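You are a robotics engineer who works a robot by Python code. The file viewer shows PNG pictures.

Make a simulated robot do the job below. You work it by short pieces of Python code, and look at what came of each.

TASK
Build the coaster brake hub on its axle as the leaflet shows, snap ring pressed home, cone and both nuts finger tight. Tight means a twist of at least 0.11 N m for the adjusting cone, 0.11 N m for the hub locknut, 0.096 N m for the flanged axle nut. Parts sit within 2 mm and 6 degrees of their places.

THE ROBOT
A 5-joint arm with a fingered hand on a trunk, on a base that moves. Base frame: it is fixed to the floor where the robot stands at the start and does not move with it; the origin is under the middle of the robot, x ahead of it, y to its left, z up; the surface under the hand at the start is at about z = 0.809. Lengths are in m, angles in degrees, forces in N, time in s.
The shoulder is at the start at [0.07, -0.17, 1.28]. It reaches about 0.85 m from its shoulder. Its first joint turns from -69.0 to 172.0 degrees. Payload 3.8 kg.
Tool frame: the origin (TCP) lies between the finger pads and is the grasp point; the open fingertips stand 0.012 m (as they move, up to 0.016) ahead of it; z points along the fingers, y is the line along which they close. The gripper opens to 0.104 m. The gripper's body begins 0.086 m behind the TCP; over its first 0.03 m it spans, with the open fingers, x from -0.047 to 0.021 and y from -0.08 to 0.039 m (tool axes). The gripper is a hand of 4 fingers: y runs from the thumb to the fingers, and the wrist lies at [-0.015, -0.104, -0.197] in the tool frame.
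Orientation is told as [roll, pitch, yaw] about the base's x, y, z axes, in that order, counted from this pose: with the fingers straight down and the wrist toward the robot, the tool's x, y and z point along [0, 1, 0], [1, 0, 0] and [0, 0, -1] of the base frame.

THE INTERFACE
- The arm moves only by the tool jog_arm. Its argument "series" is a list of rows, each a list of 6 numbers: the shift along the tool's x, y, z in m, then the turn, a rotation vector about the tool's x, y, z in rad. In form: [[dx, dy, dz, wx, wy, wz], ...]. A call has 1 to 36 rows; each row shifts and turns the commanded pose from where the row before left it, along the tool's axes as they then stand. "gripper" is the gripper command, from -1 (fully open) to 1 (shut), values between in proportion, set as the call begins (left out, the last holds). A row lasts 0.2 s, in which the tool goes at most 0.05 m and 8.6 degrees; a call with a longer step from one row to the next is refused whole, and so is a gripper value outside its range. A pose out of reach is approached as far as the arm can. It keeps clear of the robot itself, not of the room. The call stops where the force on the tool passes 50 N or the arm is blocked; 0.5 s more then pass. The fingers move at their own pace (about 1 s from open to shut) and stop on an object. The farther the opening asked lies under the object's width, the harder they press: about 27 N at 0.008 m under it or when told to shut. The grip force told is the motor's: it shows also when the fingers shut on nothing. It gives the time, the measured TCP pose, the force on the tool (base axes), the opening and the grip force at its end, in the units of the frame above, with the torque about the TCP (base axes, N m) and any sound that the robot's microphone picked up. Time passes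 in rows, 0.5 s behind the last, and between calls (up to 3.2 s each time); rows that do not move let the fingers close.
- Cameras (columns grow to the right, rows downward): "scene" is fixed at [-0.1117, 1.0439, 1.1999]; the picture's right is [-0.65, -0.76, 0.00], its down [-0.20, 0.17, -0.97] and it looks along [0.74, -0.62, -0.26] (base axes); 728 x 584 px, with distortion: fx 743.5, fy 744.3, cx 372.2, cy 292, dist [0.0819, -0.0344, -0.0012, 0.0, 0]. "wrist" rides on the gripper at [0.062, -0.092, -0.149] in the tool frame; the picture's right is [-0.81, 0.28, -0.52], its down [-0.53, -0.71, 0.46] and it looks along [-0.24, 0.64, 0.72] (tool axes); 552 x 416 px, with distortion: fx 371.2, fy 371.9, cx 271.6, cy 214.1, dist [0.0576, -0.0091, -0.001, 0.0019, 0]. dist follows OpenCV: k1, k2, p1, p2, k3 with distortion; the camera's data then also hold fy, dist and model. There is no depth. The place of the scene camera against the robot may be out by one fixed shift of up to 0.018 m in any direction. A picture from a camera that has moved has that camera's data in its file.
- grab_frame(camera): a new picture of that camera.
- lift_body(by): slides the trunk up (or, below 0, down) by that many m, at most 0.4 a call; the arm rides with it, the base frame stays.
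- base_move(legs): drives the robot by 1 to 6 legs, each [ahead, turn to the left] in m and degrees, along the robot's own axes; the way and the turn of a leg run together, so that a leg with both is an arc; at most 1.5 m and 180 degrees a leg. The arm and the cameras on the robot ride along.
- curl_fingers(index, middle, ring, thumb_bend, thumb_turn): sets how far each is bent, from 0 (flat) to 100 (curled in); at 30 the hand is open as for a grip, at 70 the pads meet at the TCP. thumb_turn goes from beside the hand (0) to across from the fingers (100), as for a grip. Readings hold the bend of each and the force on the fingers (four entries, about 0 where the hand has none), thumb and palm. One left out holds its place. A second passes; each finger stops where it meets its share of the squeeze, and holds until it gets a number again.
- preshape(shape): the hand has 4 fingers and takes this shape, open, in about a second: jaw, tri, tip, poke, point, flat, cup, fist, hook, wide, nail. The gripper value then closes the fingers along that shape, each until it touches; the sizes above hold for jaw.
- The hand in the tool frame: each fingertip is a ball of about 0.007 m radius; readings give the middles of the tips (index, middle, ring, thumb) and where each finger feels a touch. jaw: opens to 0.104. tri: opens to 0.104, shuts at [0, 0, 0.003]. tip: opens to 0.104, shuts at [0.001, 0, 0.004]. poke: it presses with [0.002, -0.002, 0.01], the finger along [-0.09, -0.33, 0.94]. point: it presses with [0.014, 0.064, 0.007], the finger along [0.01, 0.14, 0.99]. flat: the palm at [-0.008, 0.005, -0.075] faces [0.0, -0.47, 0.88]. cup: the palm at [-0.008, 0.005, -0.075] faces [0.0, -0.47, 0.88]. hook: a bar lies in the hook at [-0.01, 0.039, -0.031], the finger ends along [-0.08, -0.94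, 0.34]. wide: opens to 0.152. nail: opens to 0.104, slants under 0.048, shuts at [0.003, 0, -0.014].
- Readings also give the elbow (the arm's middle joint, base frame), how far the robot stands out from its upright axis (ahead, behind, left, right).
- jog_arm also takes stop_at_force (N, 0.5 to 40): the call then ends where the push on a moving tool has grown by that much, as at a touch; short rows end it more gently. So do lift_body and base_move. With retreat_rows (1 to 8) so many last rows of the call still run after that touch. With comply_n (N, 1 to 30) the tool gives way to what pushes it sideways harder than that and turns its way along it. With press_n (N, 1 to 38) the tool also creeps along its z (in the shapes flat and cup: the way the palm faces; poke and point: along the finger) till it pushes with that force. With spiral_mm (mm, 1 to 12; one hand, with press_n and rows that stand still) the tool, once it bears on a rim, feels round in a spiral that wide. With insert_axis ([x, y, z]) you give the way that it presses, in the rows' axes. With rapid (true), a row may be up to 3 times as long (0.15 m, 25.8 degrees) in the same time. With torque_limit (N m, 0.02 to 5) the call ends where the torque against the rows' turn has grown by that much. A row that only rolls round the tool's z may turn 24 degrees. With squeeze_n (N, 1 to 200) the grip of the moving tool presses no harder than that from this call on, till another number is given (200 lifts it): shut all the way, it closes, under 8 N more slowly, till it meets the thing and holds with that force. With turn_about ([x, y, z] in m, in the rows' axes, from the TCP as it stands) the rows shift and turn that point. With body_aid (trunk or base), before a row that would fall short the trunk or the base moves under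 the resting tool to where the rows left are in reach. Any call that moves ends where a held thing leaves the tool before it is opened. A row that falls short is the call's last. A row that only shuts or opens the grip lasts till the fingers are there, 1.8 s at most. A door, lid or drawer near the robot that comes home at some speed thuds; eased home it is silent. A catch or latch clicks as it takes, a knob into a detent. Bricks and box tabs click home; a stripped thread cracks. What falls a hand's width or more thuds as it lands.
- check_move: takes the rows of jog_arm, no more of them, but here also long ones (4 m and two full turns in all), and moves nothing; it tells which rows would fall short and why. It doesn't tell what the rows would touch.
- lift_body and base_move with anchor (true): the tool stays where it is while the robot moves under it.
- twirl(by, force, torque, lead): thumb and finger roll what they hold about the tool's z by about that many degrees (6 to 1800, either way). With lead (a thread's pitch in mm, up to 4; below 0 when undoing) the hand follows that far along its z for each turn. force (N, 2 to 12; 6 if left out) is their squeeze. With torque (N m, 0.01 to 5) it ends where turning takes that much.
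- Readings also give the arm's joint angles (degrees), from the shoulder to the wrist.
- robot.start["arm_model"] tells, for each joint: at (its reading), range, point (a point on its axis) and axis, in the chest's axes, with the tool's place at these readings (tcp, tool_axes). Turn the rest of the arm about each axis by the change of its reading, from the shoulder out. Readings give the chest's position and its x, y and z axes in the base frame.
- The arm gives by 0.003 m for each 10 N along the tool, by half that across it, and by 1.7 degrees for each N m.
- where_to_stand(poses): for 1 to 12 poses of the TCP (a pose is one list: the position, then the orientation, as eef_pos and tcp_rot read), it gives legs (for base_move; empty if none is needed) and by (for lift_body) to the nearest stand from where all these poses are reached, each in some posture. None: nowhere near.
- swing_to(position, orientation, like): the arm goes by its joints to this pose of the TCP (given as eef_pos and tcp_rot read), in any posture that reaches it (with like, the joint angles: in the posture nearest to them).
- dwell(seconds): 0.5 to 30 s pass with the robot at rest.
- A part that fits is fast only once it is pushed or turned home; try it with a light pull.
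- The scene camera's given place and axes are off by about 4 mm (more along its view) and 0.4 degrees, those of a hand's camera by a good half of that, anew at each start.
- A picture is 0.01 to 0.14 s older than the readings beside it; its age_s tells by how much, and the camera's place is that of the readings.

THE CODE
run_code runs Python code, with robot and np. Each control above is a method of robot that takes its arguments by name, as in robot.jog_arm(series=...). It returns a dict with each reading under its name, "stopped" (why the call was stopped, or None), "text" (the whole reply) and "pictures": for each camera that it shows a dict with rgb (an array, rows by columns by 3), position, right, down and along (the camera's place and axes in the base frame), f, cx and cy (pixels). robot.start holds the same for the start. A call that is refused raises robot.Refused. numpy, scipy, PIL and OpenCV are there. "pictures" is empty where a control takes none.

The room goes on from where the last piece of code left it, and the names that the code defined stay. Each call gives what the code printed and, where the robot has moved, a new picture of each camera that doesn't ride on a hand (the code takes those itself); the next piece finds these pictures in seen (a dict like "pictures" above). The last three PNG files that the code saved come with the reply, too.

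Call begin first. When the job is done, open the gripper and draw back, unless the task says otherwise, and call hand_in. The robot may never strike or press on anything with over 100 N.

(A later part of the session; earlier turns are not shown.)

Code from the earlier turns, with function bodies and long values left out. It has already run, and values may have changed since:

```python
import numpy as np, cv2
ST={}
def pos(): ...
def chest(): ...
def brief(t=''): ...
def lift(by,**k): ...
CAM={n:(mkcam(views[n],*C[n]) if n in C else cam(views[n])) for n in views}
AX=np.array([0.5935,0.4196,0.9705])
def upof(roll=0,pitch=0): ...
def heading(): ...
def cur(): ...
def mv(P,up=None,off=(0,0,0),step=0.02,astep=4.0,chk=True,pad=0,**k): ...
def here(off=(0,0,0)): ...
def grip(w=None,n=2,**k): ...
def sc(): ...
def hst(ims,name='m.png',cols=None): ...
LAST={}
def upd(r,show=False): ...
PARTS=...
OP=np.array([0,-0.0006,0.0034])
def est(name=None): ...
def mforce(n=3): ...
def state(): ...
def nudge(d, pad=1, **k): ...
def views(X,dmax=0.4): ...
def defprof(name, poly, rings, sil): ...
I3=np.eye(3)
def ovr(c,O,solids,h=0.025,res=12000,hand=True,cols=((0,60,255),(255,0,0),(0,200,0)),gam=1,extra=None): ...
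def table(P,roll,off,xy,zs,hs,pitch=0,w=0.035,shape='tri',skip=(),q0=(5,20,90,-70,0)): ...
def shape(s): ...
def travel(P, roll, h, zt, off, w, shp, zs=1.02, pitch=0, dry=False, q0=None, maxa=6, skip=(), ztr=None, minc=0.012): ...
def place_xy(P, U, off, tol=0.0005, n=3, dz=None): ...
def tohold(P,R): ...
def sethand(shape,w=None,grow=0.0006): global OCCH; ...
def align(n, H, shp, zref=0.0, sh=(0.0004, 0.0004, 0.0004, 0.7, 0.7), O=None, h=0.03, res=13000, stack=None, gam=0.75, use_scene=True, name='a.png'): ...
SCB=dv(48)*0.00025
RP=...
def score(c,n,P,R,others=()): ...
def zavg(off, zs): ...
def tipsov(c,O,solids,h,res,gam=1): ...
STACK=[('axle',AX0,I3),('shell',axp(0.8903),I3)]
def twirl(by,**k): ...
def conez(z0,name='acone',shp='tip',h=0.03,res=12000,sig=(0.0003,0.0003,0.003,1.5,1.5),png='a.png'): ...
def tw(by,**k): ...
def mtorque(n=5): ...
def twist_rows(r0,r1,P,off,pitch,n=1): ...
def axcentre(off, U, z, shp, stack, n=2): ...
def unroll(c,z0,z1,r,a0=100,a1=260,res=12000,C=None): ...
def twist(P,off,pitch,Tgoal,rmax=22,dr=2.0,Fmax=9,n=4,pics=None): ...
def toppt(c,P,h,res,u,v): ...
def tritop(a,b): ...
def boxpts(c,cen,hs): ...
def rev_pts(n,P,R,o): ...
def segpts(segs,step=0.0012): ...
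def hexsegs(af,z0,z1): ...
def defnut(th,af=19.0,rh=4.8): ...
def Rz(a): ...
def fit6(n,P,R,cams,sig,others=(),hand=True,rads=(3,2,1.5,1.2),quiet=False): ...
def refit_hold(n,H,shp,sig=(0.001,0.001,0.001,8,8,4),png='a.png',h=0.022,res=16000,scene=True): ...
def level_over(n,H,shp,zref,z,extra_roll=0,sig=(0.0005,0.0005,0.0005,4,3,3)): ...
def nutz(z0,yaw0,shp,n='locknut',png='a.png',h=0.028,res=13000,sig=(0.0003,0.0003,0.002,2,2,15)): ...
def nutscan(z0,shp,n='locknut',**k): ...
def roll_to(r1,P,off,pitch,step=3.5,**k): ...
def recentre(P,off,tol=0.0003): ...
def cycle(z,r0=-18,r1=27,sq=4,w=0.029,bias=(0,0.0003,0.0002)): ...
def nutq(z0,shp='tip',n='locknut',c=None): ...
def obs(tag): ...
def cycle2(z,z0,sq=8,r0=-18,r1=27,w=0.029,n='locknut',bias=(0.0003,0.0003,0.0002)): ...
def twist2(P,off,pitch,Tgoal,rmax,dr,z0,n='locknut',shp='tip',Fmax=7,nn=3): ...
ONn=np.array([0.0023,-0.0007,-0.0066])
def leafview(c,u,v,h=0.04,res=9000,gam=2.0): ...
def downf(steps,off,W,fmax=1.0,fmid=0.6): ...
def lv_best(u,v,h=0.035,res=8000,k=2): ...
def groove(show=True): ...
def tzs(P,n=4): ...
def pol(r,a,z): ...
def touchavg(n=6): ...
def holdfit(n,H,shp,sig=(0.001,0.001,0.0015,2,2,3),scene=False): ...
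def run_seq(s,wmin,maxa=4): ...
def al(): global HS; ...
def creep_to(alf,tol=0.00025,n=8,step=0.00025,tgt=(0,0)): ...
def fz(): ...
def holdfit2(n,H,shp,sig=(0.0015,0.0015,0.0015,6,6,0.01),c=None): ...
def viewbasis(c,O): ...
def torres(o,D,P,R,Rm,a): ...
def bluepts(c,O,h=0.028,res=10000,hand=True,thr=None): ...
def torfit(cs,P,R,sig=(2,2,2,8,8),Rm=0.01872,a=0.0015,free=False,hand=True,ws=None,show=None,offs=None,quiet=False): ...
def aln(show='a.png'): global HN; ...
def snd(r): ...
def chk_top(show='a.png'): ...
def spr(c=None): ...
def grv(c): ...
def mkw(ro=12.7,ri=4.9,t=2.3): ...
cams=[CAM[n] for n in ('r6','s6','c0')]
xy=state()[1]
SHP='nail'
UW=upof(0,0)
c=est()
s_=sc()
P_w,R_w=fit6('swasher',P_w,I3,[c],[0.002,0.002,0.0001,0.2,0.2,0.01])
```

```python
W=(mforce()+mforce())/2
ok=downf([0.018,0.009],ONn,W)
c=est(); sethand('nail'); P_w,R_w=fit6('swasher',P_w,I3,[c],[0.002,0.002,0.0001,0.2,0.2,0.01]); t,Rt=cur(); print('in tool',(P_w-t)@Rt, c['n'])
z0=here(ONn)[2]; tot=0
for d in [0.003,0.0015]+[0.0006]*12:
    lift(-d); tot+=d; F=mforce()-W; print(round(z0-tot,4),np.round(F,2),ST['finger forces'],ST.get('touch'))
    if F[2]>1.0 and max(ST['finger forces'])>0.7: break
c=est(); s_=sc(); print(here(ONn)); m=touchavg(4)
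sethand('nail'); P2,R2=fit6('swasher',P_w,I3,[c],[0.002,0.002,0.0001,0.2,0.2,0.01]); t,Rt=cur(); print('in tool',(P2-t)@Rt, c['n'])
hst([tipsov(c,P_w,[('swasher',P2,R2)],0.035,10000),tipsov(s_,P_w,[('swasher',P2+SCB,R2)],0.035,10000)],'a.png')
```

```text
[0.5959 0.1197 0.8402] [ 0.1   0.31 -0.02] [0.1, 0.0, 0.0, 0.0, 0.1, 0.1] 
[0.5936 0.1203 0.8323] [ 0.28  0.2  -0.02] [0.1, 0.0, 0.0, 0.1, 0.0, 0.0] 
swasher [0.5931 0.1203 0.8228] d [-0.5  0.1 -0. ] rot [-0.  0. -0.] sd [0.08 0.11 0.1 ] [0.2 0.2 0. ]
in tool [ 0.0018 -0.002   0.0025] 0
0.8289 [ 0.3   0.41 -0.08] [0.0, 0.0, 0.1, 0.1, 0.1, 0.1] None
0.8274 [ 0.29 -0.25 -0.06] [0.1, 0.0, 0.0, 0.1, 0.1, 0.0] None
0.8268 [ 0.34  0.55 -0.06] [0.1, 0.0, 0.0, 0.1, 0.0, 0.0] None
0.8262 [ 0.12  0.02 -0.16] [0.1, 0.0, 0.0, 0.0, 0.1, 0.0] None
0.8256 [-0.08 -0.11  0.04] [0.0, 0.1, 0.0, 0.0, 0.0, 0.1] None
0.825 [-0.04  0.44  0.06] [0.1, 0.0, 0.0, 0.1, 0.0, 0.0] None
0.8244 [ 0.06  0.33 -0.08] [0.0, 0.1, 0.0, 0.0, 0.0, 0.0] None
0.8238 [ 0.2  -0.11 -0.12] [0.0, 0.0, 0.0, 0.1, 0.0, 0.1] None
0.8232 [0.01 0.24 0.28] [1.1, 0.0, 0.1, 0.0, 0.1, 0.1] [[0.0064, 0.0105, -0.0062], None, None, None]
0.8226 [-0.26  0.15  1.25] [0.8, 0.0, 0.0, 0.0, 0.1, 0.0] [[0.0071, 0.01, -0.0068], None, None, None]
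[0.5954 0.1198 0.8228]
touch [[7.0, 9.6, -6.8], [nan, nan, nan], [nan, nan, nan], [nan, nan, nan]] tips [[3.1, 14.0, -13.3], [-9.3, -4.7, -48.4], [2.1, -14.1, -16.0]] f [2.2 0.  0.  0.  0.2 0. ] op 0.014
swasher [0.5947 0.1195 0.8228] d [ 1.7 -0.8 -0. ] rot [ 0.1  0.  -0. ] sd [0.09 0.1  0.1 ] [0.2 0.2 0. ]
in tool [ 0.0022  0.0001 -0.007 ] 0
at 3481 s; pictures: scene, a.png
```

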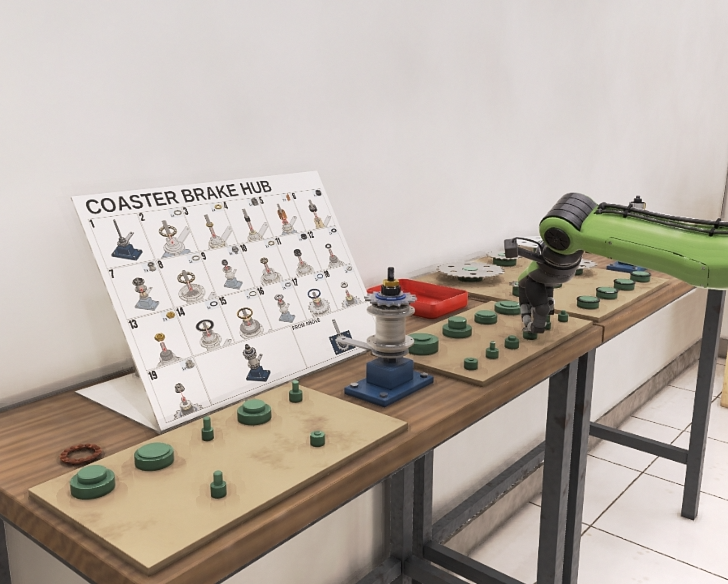

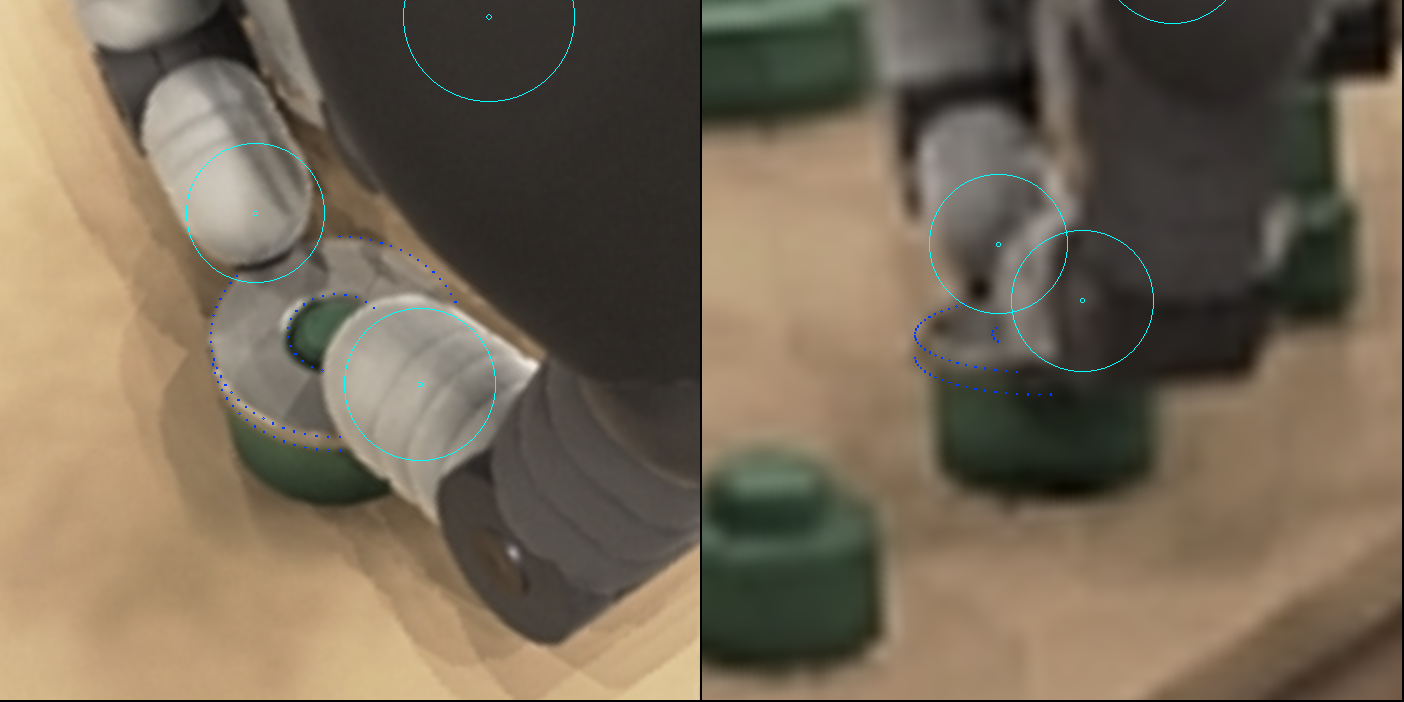

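```python
def intool(n,Pt,c=None,sig=(0.002,0.002,0.003,0.2,0.2,0.01)):
    c=c or est(); sethand(SHP); t,Rt=cur()
    P2,R2=fit6(n,t+Rt@np.array(Pt),I3,[c],list(sig),quiet=True,rads=(5,3,2,1.5,1.2)); return (P2-t)@Rt,c,P2,R2
v=[intool('swasher',[0.0016,0.001,-0.0057])[0] for i in range(3)]; print(np.round(np.array(v)*1e3,1))
zc0=np.mean([ (upd(robot.dwell(seconds=0.5)),pos()[2])[1] for i in range(3)]); print(zc0,chest()[0][2])
lift(0.004); grip(0.028,3)
t,Rt=cur(); nudge(Rt@np.array([-0.0008,0.0013,0])*[1,1,0])
v=[intool('swasher',[0.0024,-0.0003,-0.003])[0] for i in range(3)]; print(np.round(np.array(v)*1e3,1)); print(pos()[2],ST['fingertips'])
p_,c,P2,R2=intool('swasher',v[-1])
hst([tipsov(c,P2,[('swasher',P2,R2)],0.035,10000),tipsov(sc(),P2,[('swasher',P2+SCB,R2)],0.035,10000)],'a.png')
```

```text
[[ 0.8  0.4 -4. ]
 [ 0.9  0.4 -4.1]
 [ 0.8  0.4 -4. ]]
0.8160333333333334 1.2954
[[ 1.4 -1.2 -1.8]
 [ 1.5 -1.4 -1.9]
 [ 1.4 -1.3 -1.8]]
0.8192 [[0.002, 0.0211, -0.0148], [-0.0093, -0.0047, -0.0484], [-0.0244, -0.0065, -0.0549], [0.0017, -0.0218, -0.0152]]
at 3485 s; pictures: scene, a.png
```

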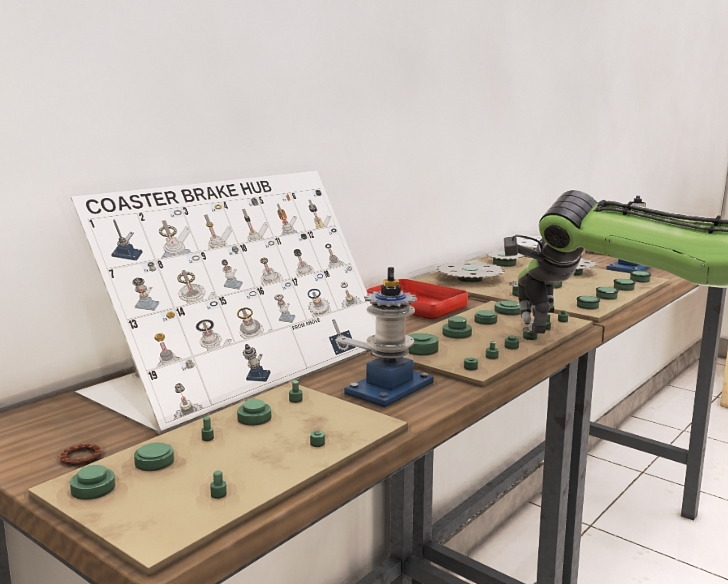

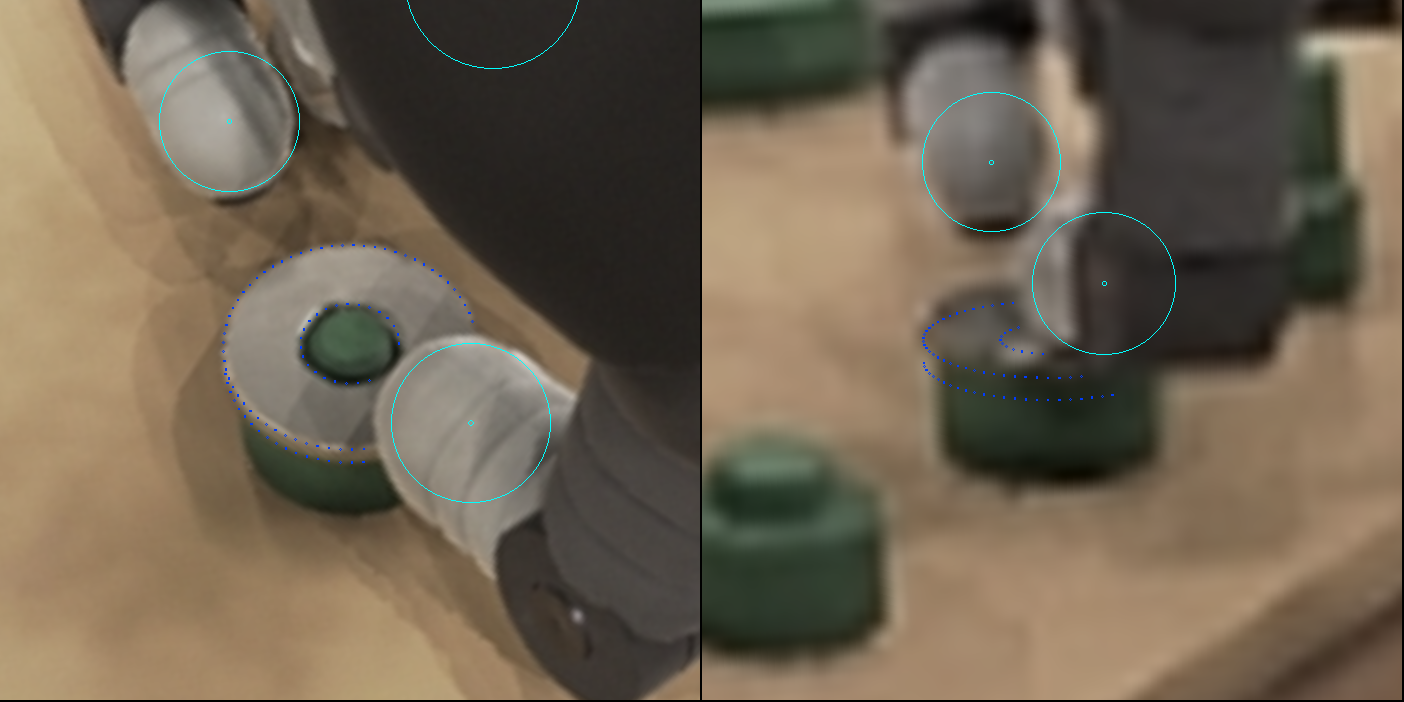

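```python
t,Rt=cur(); nudge(Rt@np.array([0.0,-0.0008,0])*[1,1,0])
W=(mforce()+mforce())/2
ok=downf([0.003,0.0022],ONn,W)
v=[intool('swasher',[0.0015,-0.0003,-0.0068])[0] for i in range(2)]; print(np.round(np.array(v)*1e3,1),pos()[2])
grip(0.022,2); print(ST['finger forces'])
grip(None,6,squeeze_n=5); print(ST['opening'],ST['finger forces'],mforce()-W)
touchavg(4)
p_,c,P2,R2=intool('swasher',[0.002,-0.0003,-0.0075],sig=(0.002,0.002,0.001,2,2,0.01)); print(p_)
hst([tipsov(c,P2,[('swasher',P2,R2)],0.035,10000),tipsov(sc(),P2,[('swasher',P2+SCB,R2)],0.035,10000)],'a.png')
```

```text
[0.5941 0.1193 0.8239] [ 0.08 -0.3   0.22] [0.0, 0.0, 0.1, 0.0, 0.0, 0.0] 
[0.5956 0.121  0.8205] [-0.07  0.04 -0.06] [0.0, 0.0, 0.1, 0.0, 0.1, 0.0] 
[[ 0.8 -1.2 -6.8]
 [ 0.8 -1.1 -6.8]] 0.8139
[0.0, 0.0, 0.0, 0.0, 0.1, 0.0]
0.0189 [4.6, 0.0, 0.1, 0.0, 5.0, 0.0] [-0.52  -0.115  0.035]
touch [[1.2, 12.2, -7.8], [nan, nan, nan], [nan, nan, nan], [1.8, -13.1, -6.9]] tips [[2.7, 16.9, -14.6], [-9.0, -3.8, -56.9], [2.3, -17.7, -15.2]] f [4.6 0.  0.  0.  4.9 0. ] op 0.019
[ 0.0021 -0.0002 -0.0074]
at 3495 s; pictures: scene, a.png
```

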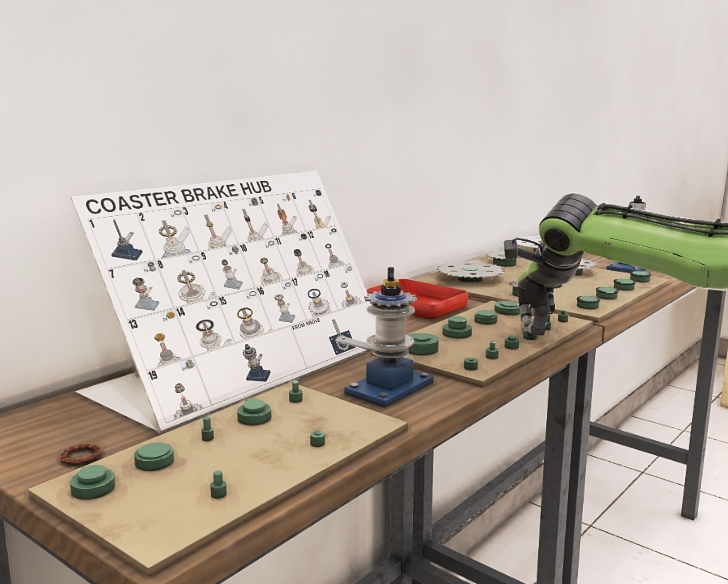

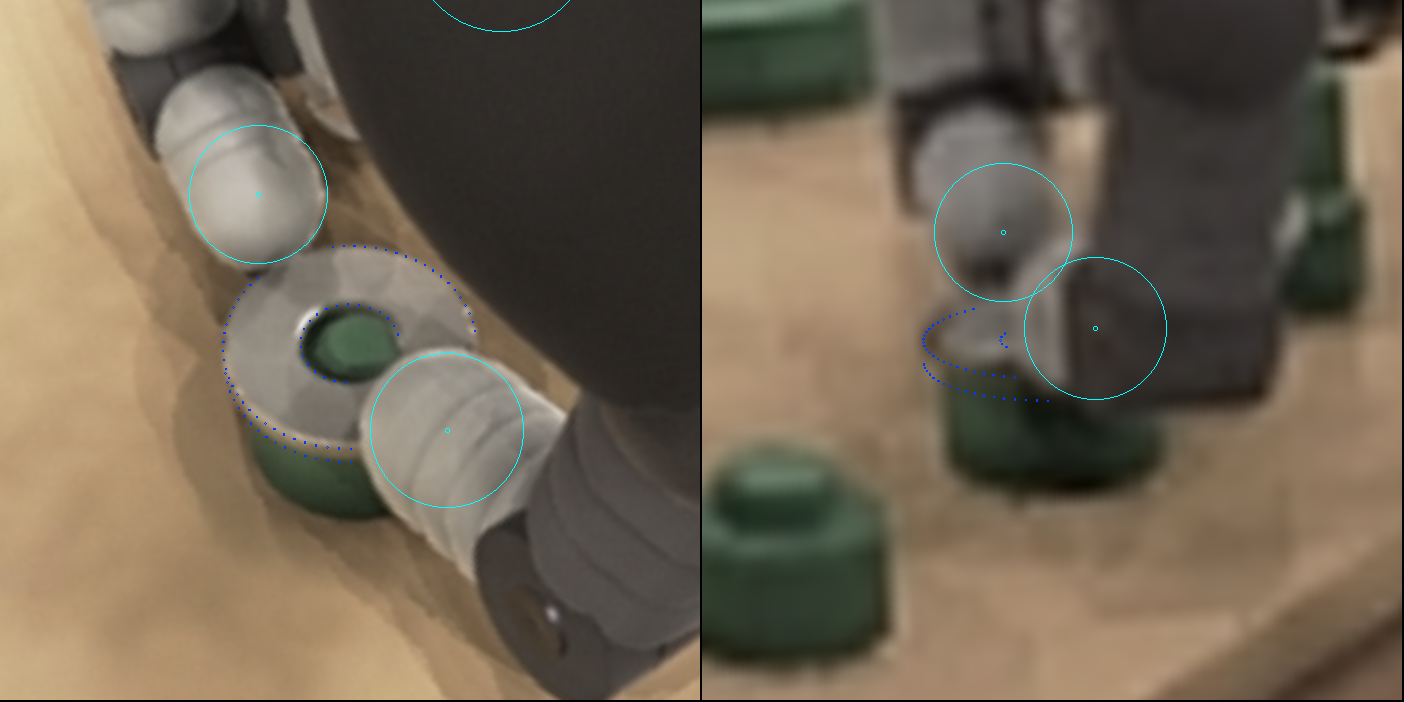

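```python
HW=tohold(P2,R2)
lift(0.002); print(mforce()-W,ST['finger forces']); lift(0.002); lift(0.003); print(mforce()-W)
touchavg(3)
HW,c1,P2,R2=holdfit2('swasher',HW,'nail',sig=(0.001,0.0007,0.0007,5,3,0.01))
upd(robot.dwell(seconds=12))
HW,c,P2,R2=holdfit2('swasher',HW,'nail',sig=(0.001,0.0007,0.0007,5,3,0.01))
touchavg(3)
hst([tipsov(c1,P2,[('swasher',P2,R2)],0.025,12000),tipsov(c,P2,[('swasher',P2,R2)],0.025,12000),tipsov(sc(),P2,[('swasher',P2+SCB,R2)],0.025,12000)],'a.png')
```

```text
[-0.8    0.115 -0.035] [4.4, 0.0, 0.0, 0.1, 4.9, 0.0]
[-0.22  -0.065 -0.435]
touch [[1.4, 11.0, -7.8], [nan, nan, nan], [nan, nan, nan], [2.1, -13.3, -7.1]] tips [[3.1, 16.5, -13.6], [-9.0, -3.8, -56.9], [2.2, -19.0, -14.4]] f [4.7 0.1 0.1 0.1 4.8 0. ] op 0.0196
score 0.54 hold [ 2.2 -1.  -7.8] axis [ 0.7 -2.4] world tilt [-2.1  2. ] [0.5946 0.1188 0.8294]
score 0.52 hold [ 1.9 -0.8 -7.8] axis [-0.  -0.9] world tilt [-1.3  0.5] [0.5946 0.1184 0.8293]
touch [[0.6, 11.6, -7.9], [nan, nan, nan], [nan, nan, nan], [2.0, -13.3, -7.0]] tips [[3.3, 16.7, -14.0], [-9.0, -3.8, -56.9], [1.7, -18.2, -13.8]] f [4.4 0.  0.  0.1 4.4 0. ] op 0.0189
at 3514 s; pictures: scene, a.png
```

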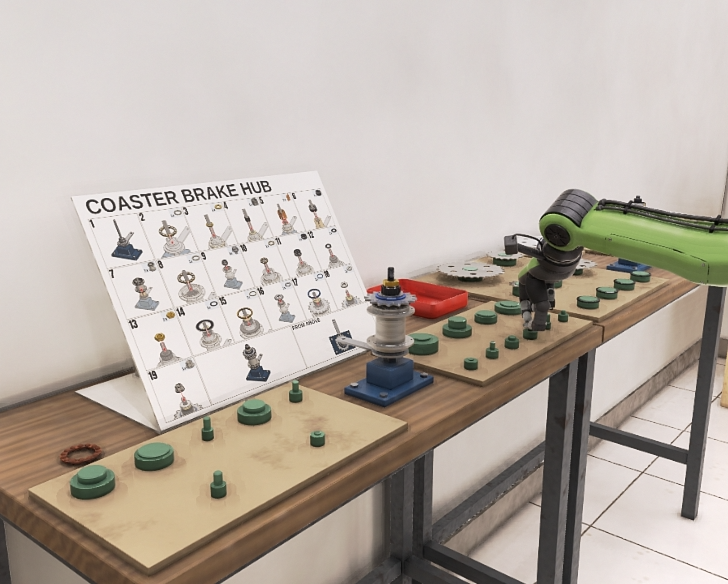

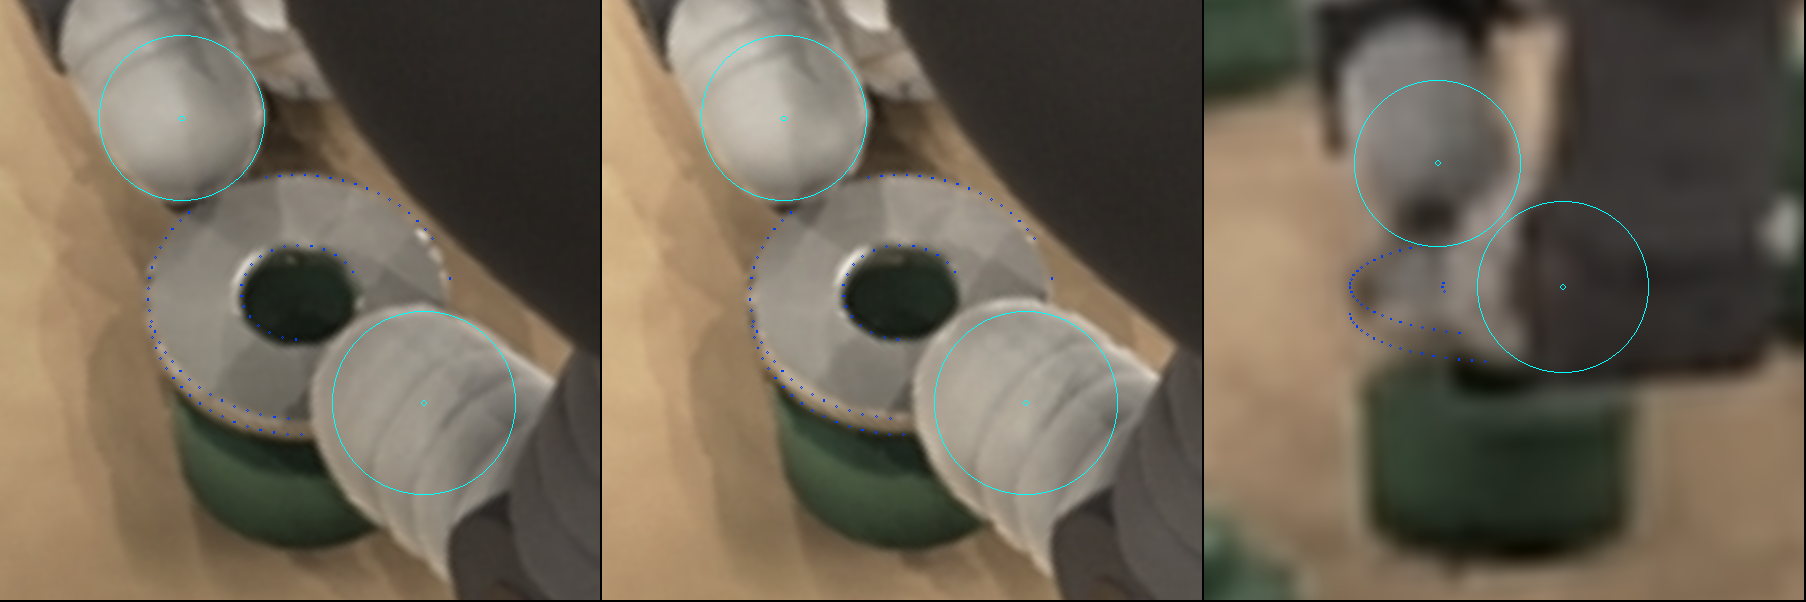

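```python
lift(0.02); print(ST['finger forces'])
s=travel(np.r_[AX[:2],0.985],1,heading(),1.45,HW[0],0.019,'nail',zs=0.995,pitch=0.5,dry=True)
ok=run_seq(s,0.016,maxa=3); brief()
if ok:
    HW=refit_hold('swasher',HW,'nail',[0.001,0.001,0.001,4,4,0.01])
```

```text
[4.4, 0.0, 0.0, 0.0, 4.4, 0.0]
travel (0.0239, (23.9, 'index0', 'axle'), (0.111, 'wrist-axle'), [0.595, 0.402, 0.983]) 0.966 psi 15.0 q [16.0, -3.0, 88.0, -68.0, -3.0] end (0.0166, (16.6, 'thumb0', 'axle'), (0.101, 'wrist-axle'))
up 0.0189 [4.4, 0.0, 0.1, 0.0, 4.4, 0.0] 
arm 0.0189 [4.5, 0.0, 0.0, 0.1, 4.3, 0.0] 
arm 0.0189 [4.4, 0.0, 0.1, 0.1, 4.2, 0.1] 
down 0.0189 [4.5, 0.0, 0.1, 0.1, 4.3, 0.0] 
 t 3522.7 p [0.5966, 0.4207, 0.9792] rpy [1.3, 0.6, 14.9] F [0.4, -1.0, 0.4] T [-0.01, -0.04, 0.02] op 0.0189 g 4.8 q [16.5, -2.8, 87.4, -67.7, -2.4] base [0.0074, 0.4178, 11.8] cz 1.4555
hold [ 2.1 -0.8 -8. ] [-0.052  0.012 -0.999] world tilt [ 2.4 -3.7] P [0.5953 0.4214 0.9868] scb [-0.1 -0.1  0.1]
at 3523 s; pictures: scene, a.png
```

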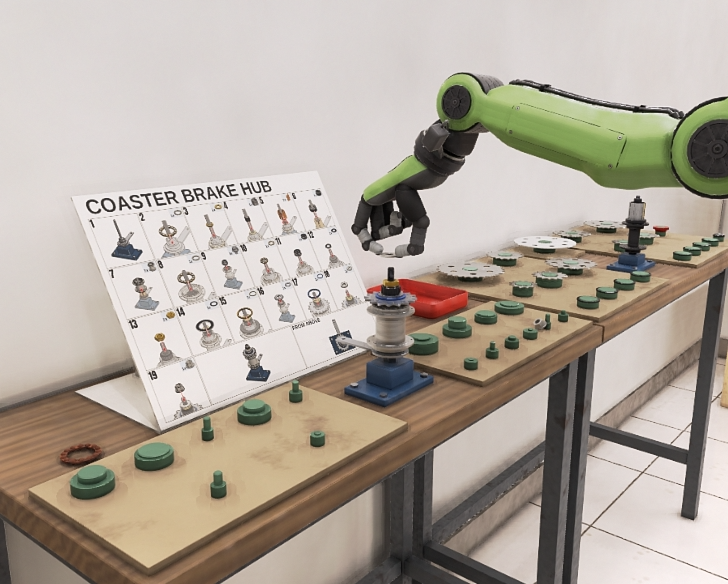

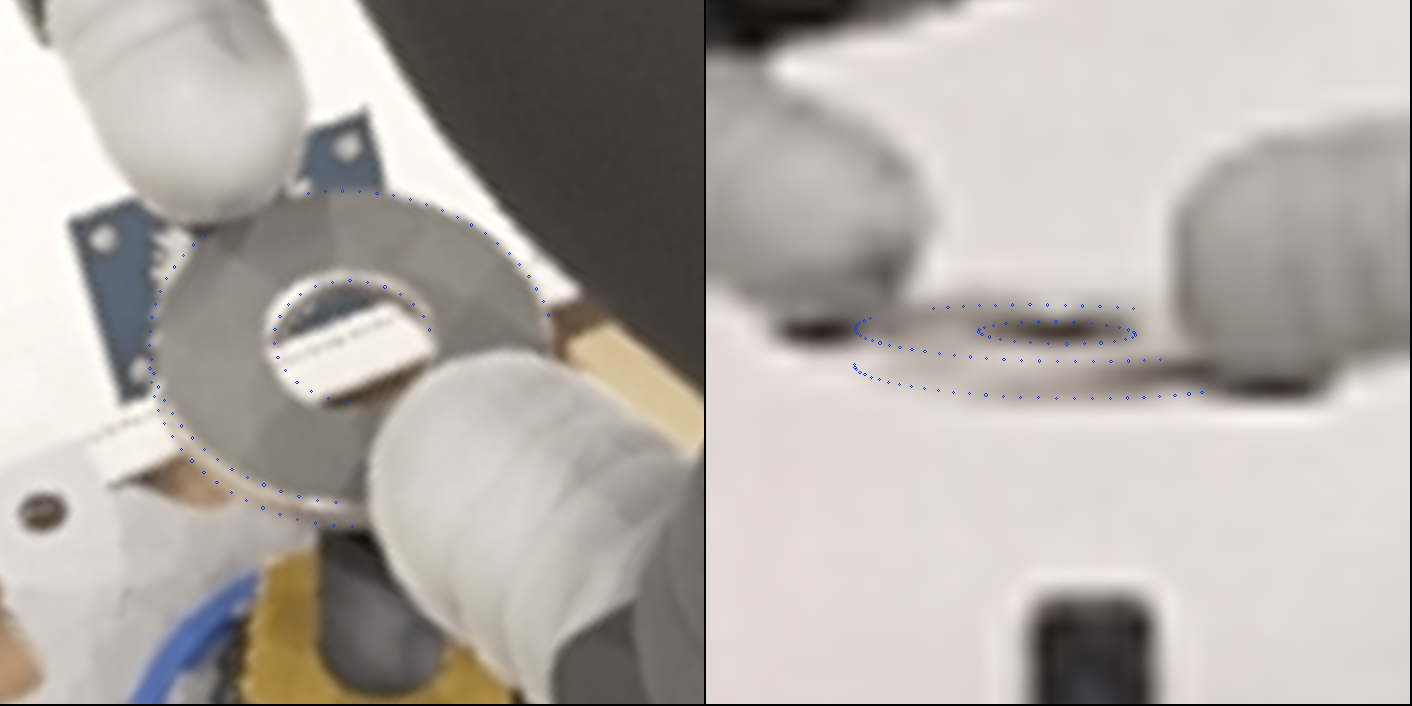

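```python
UW=upof(-1.5,-0.7); est()
mv(np.r_[AX[:2],0.985],UW,HW[0],1); place_xy(np.r_[AX[:2],0.985],UW,HW[0])
W=(mforce()+mforce())/2
ok=downf([0.010],HW[0],W)
def alw():
    global HW
    e=align('swasher',HW,'nail',0.0,h=0.025,res=14000); HW=LAST['H']; return e
e=alw()
if np.abs(e).max()>0.0004:
    nudge(np.r_[-e*0.8,0]); e=alw()
```

```text
[0.5937 0.4202 0.9747] [-0.06 -0.14  0.05] [4.9, 0.1, 0.0, 0.1, 4.8, 0.0] 
n 53 off [-0.31 -0.34] z 0.9752 dhold [-0.2 -0.5  0.4] cam [-0.3  0.1 -0.3] axis [ 0.5 -1.2]
at 3527 s; pictures: scene, a.png
```

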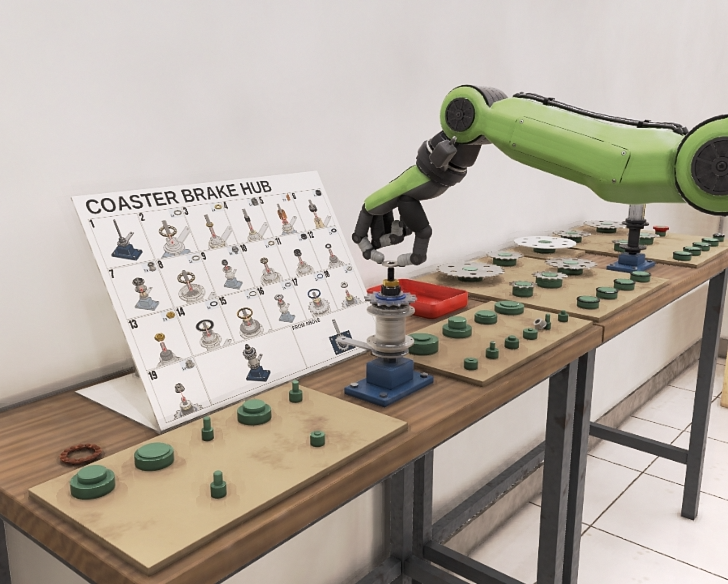

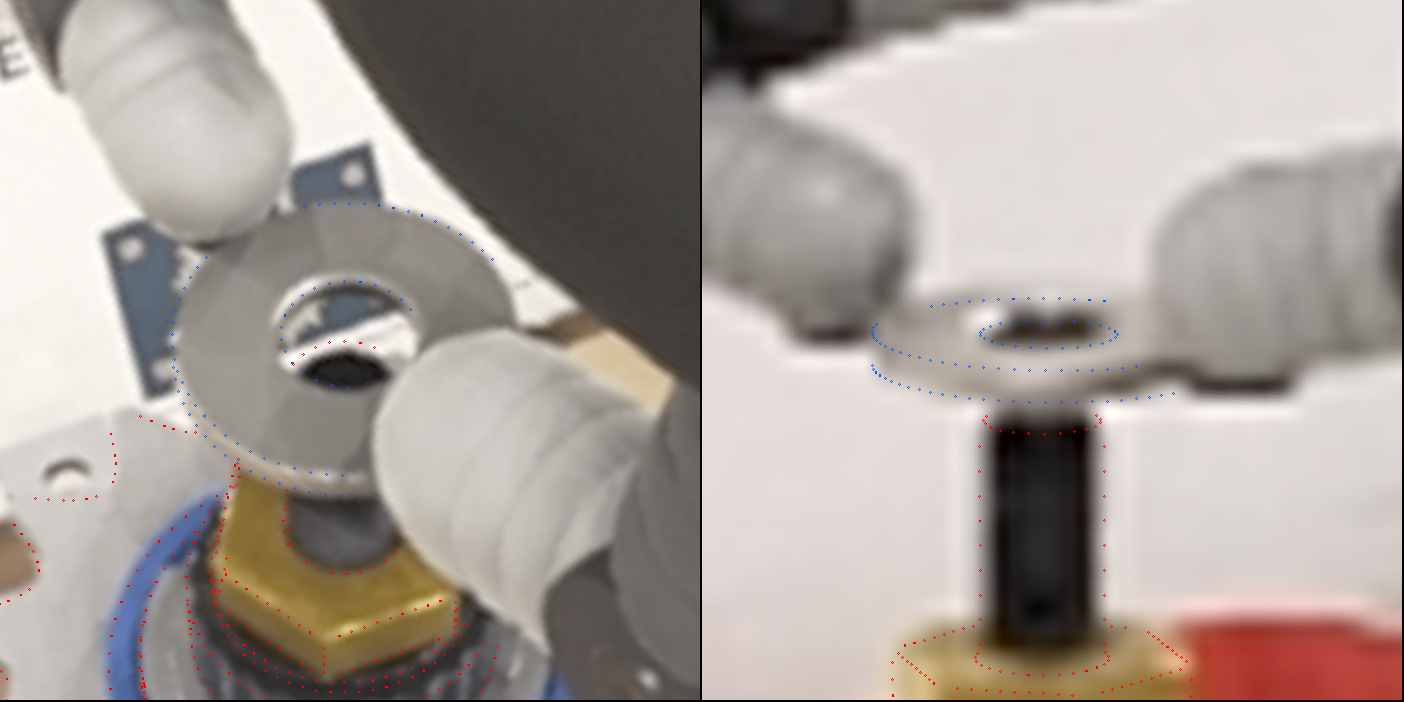

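```python
W=(mforce()+mforce()+mforce())/3
ok=downf([0.002,0.001,0.001,0.001,0.001,0.0015,0.002],HW[0],W,fmax=0.9)
e=alw()
if ok:
    ok=downf([0.004,0.003,0.002,0.001,0.0008,0.0007,0.0007,0.0007],HW[0],W,fmax=0.9)
    e=alw()
```

```text
[0.5931 0.4191 0.9732] [0.39 0.4  0.05] [4.6, 0.1, 0.0, 0.0, 4.6, 0.0] 
[0.5922 0.4191 0.9725] [-0.17  0.59 -0.05] [4.7, 0.0, 0.1, 0.0, 4.6, 0.0] 
[0.5934 0.4187 0.97  ] [ 0.22 -0.13  0.29] [4.7, 0.0, 0.0, 0.1, 4.6, 0.0] 
[0.5922 0.4203 0.9686] [-0.25 -0.3   0.31] [4.7, 0.0, 0.0, 0.1, 4.6, 0.1] 
[0.5922 0.4204 0.9687] [0.11 0.1  0.11] [4.8, 0.1, 0.0, 0.1, 4.7, 0.0] 
[0.593  0.4207 0.967 ] [-0.01 -0.32  0.07] [4.5, 0.0, 0.0, 0.0, 4.9, 0.1] 
[0.5947 0.4209 0.9652] [-0.07  0.17  0.4 ] [4.6, 0.0, 0.0, 0.0, 4.5, 0.0] 
n 47 off [-0.32 -0.05] z 0.9656 dhold [-0.3  0.3  0.3] cam [-0.3  0.  -0.5] axis [ 0.4 -1.3]
[0.5932 0.4206 0.9628] [0.24 0.24 0.17] [4.8, 0.1, 0.0, 0.1, 4.6, 0.1] 
[0.5918 0.4196 0.9589] [0.57 0.14 0.33] [4.8, 0.0, 0.1, 0.1, 4.6, 0.0] 
[0.5928 0.4199 0.9582] [ 0.19 -0.24  0.05] [4.8, 0.0, 0.1, 0.1, 4.6, 0.0] 
[0.592  0.4195 0.9556] [ 0.04 -0.04 -0.19] [4.7, 0.0, 0.0, 0.0, 4.6, 0.1] 
[0.5936 0.4192 0.9546] [-0.41 -0.39  0.23] [4.5, 0.1, 0.0, 0.0, 5.2, 0.0] 
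[0.5934 0.4191 0.9545] [0.19 0.13 0.72] [4.2, 0.0, 0.1, 0.0, 4.1, 0.0] 
[0.5934 0.419  0.9543] [ 0.56 -0.29  1.9 ] [4.7, 0.1, 0.0, 0.1, 4.4, 0.0] 
n 39 off [-0.61  0.57] z 0.9547 dhold [-0.   0.8  0.3] cam [-0.4 -0.1 -0.5] axis [ 1.1 -2. ]
at 3548 s; pictures: scene, a.png
```

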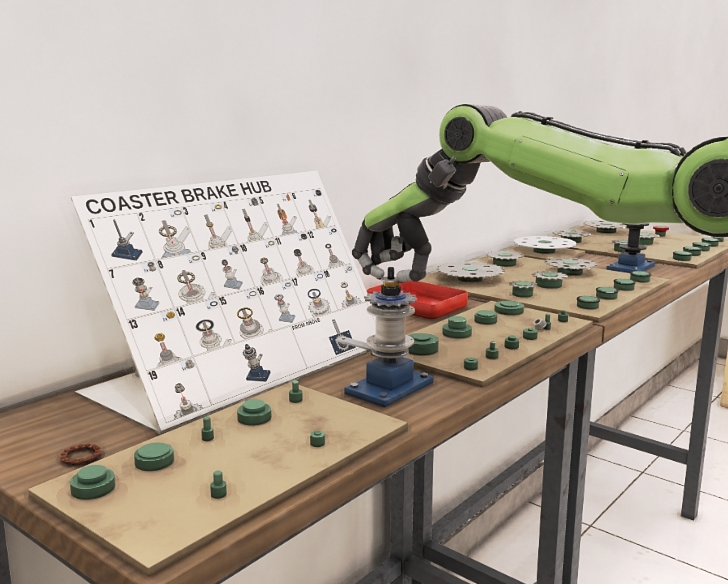

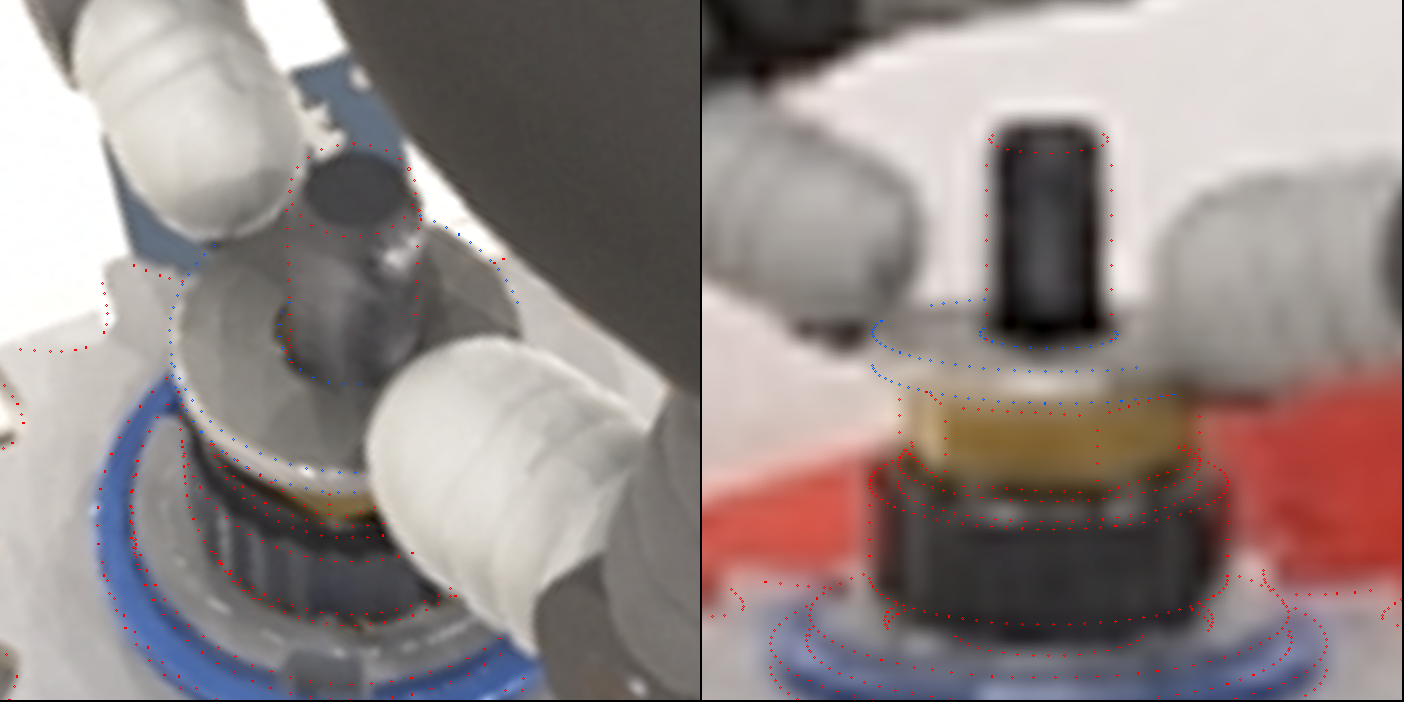

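```python
lift(0.0007)
grip(0.029,3); print(ST['opening'],ST['finger forces'])
lift(0.012); print(ST['finger forces']); lift(0.03)
P,R=conez(0.9543,name='swasher',shp='nail',sig=[0.001,0.001,0.002,2,2,0.01]); print(P,R[:,2]); spr()
STACK.append(('swasher',np.r_[AX[:2],0.9543],I3)); PARTS['silver']=(0.594,0.1197,0.0116,0.824); PARTS['hub7']=(AX[0],AX[1],0.0128,0.9555)
```

```text
0.0284 [0.0, 0.0, 0.0, 0.1, 0.0, 0.0]
[0.0, 0.0, 0.0, 0.0, 0.0, 0.1]
swasher [0.5936 0.42   0.9536] d [ 0.1  0.4 -0.7] sd [0.5  0.14 0.88] tilt [-0.7 -1.1]
[0.5936 0.42   0.9536] [-0.0188  0.0122  0.9997]
sprocket 0.54 [0.5938 0.4196 0.9305] yaw 0.4 tilt [0.1 0. ]
at 3552 s; pictures: scene, a.png
```

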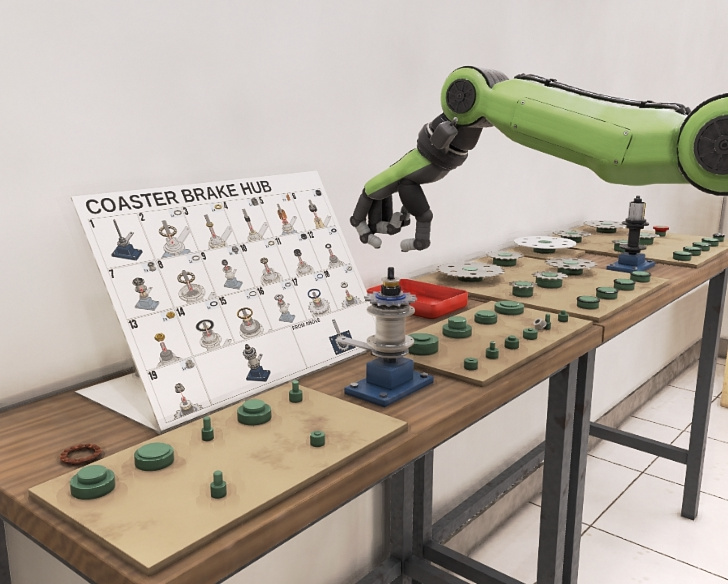

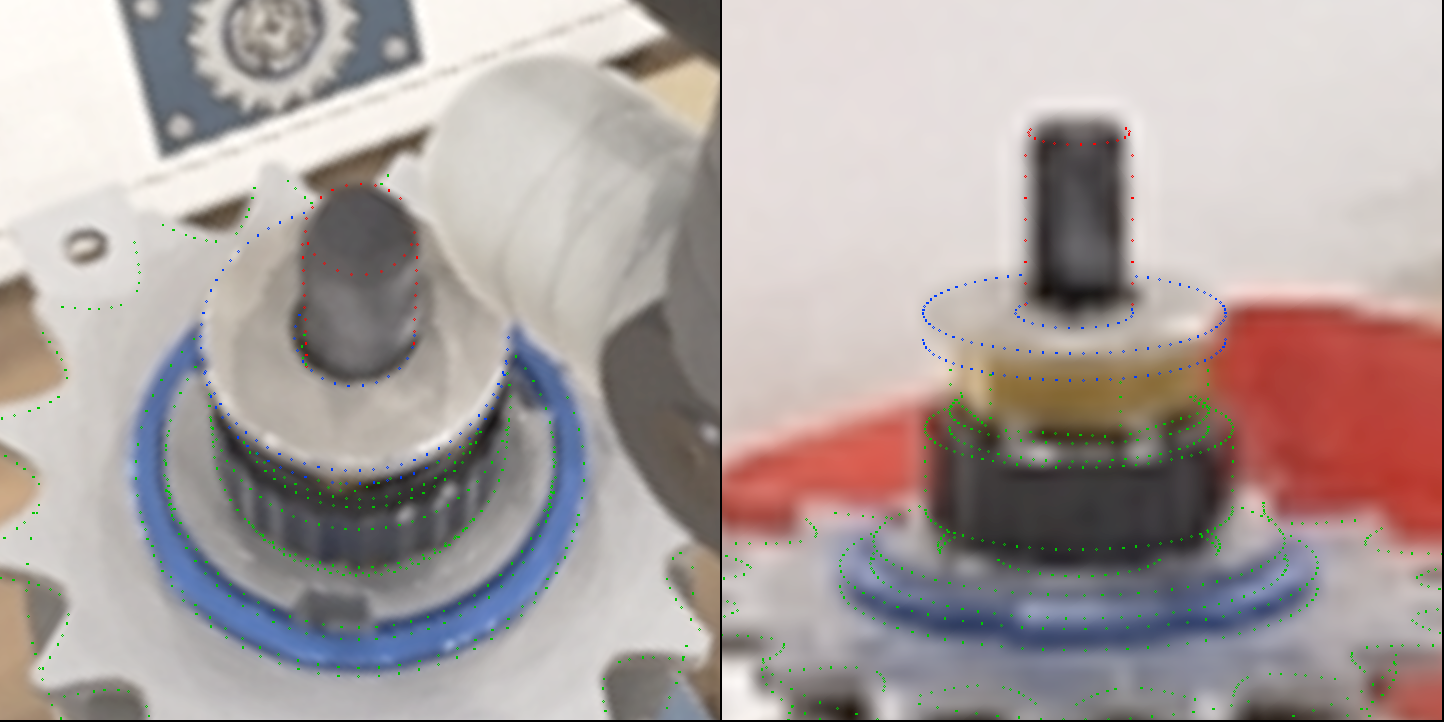

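```python
lift(0.008); shape('tip'); grip(0.05,4); SHP='tip'; est(); print(here(OP))
xy=state()[1]; Pf=np.r_[0.609,0.077,0.821]
table(Pf,0,OP,xy,[1.24,1.30],[-12,-8,0,12],pitch=0,w=0.03,shape='tip',skip=('fnut',))
s=travel(np.r_[Pf[:2]+[-0.005,-0.02],0.875],0,-10,1.33,OP,0.05,'tip',zs=1.0,pitch=0,q0=(25,7,74,-61,9))
c=est(); CAM['fn1']=c; print(c['n'],here(OP))
hst([c['rgb'],ovr(c,Pf,[],0.028,12000)],'a.png')
```

```text
[0.5948 0.4174 0.9928]
z 1.24 h -12 psi -21 [33.0, 5.0, 73.0, -69.0, 8.0] m 28 (0.074, 'wrist-table') [(13.7, 'index0', 'fpeg_b'), (13.8, 'thumb0', 'fpeg_b')]
z 1.24 h -8 psi -25 [30.0, 10.0, 77.0, -71.0, 14.0] m 33 (0.074, 'wrist-table') [(12.8, 'index0', 'fpeg_b'), (14.0, 'thumb0', 'silver')]
z 1.24 h 0 psi -33 [25.0, 19.0, 83.0, -76.0, 30.0] m 39 (0.074, 'wrist-table') [(10.7, 'thumb0', 'silver'), (10.8, 'index0', 'fpeg_b')]
z 1.24 h 12 psi -53 [17.0, 33.0, 87.0, -86.0, 60.0] m 29 (0.074, 'wrist-table') [(4.2, 'thumb0', 'silver'), (5.5, 'index0', 'fpeg_b')]
z 1.30 h -12 psi -20 [32.0, 5.0, 63.0, -58.0, 7.0] m 28 (0.074, 'wrist-table') [(13.7, 'thumb0', 'fpeg_b'), (13.8, 'index0', 'fpeg_b')]
z 1.30 h -8 psi -23 [29.0, 9.0, 67.0, -60.0, 14.0] m 32 (0.074, 'wrist-table') [(13.1, 'index0', 'fpeg_b'), (14.3, 'thumb0', 'fpeg_b')]
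z 1.30 h 0 psi -30 [23.0, 18.0, 74.0, -64.0, 28.0] m 41 (0.074, 'wrist-table') [(11.4, 'index0', 'fpeg_b'), (11.7, 'thumb0', 'silver')]
z 1.30 h 12 psi -46 [14.0, 31.0, 80.0, -72.0, 56.0] m 43 (0.074, 'wrist-table') [(6.1, 'thumb0', 'silver'), (7.4, 'index0', 'fpeg_b')]
travel (0.0317, (31.7, 'thumb0', 'axle'), (0.126, 'wrist-axle'), [0.595, 0.418, 1.003]) 1.003 psi -25.3 q [30.0, 9.0, 69.0, -64.0, 13.0] end (0.0402, (40.2, 'thumb0', 'fpeg'), (0.128, 'wrist-table'))
 t 3562.9 p [0.6035, 0.0586, 0.8783] rpy [0.1, 0.1, -25.2] F [0.1, 0.3, 0.0] T [-0.01, -0.03, -0.02] op 0.0506 g 0.1 q [30.4, 9.1, 69.4, -64.0, 13.3] base [0.0069, 0.4302, -10.1] cz 1.3294
0 [0.6027 0.0587 0.8759]
at 3563 s; pictures: scene, a.png
```

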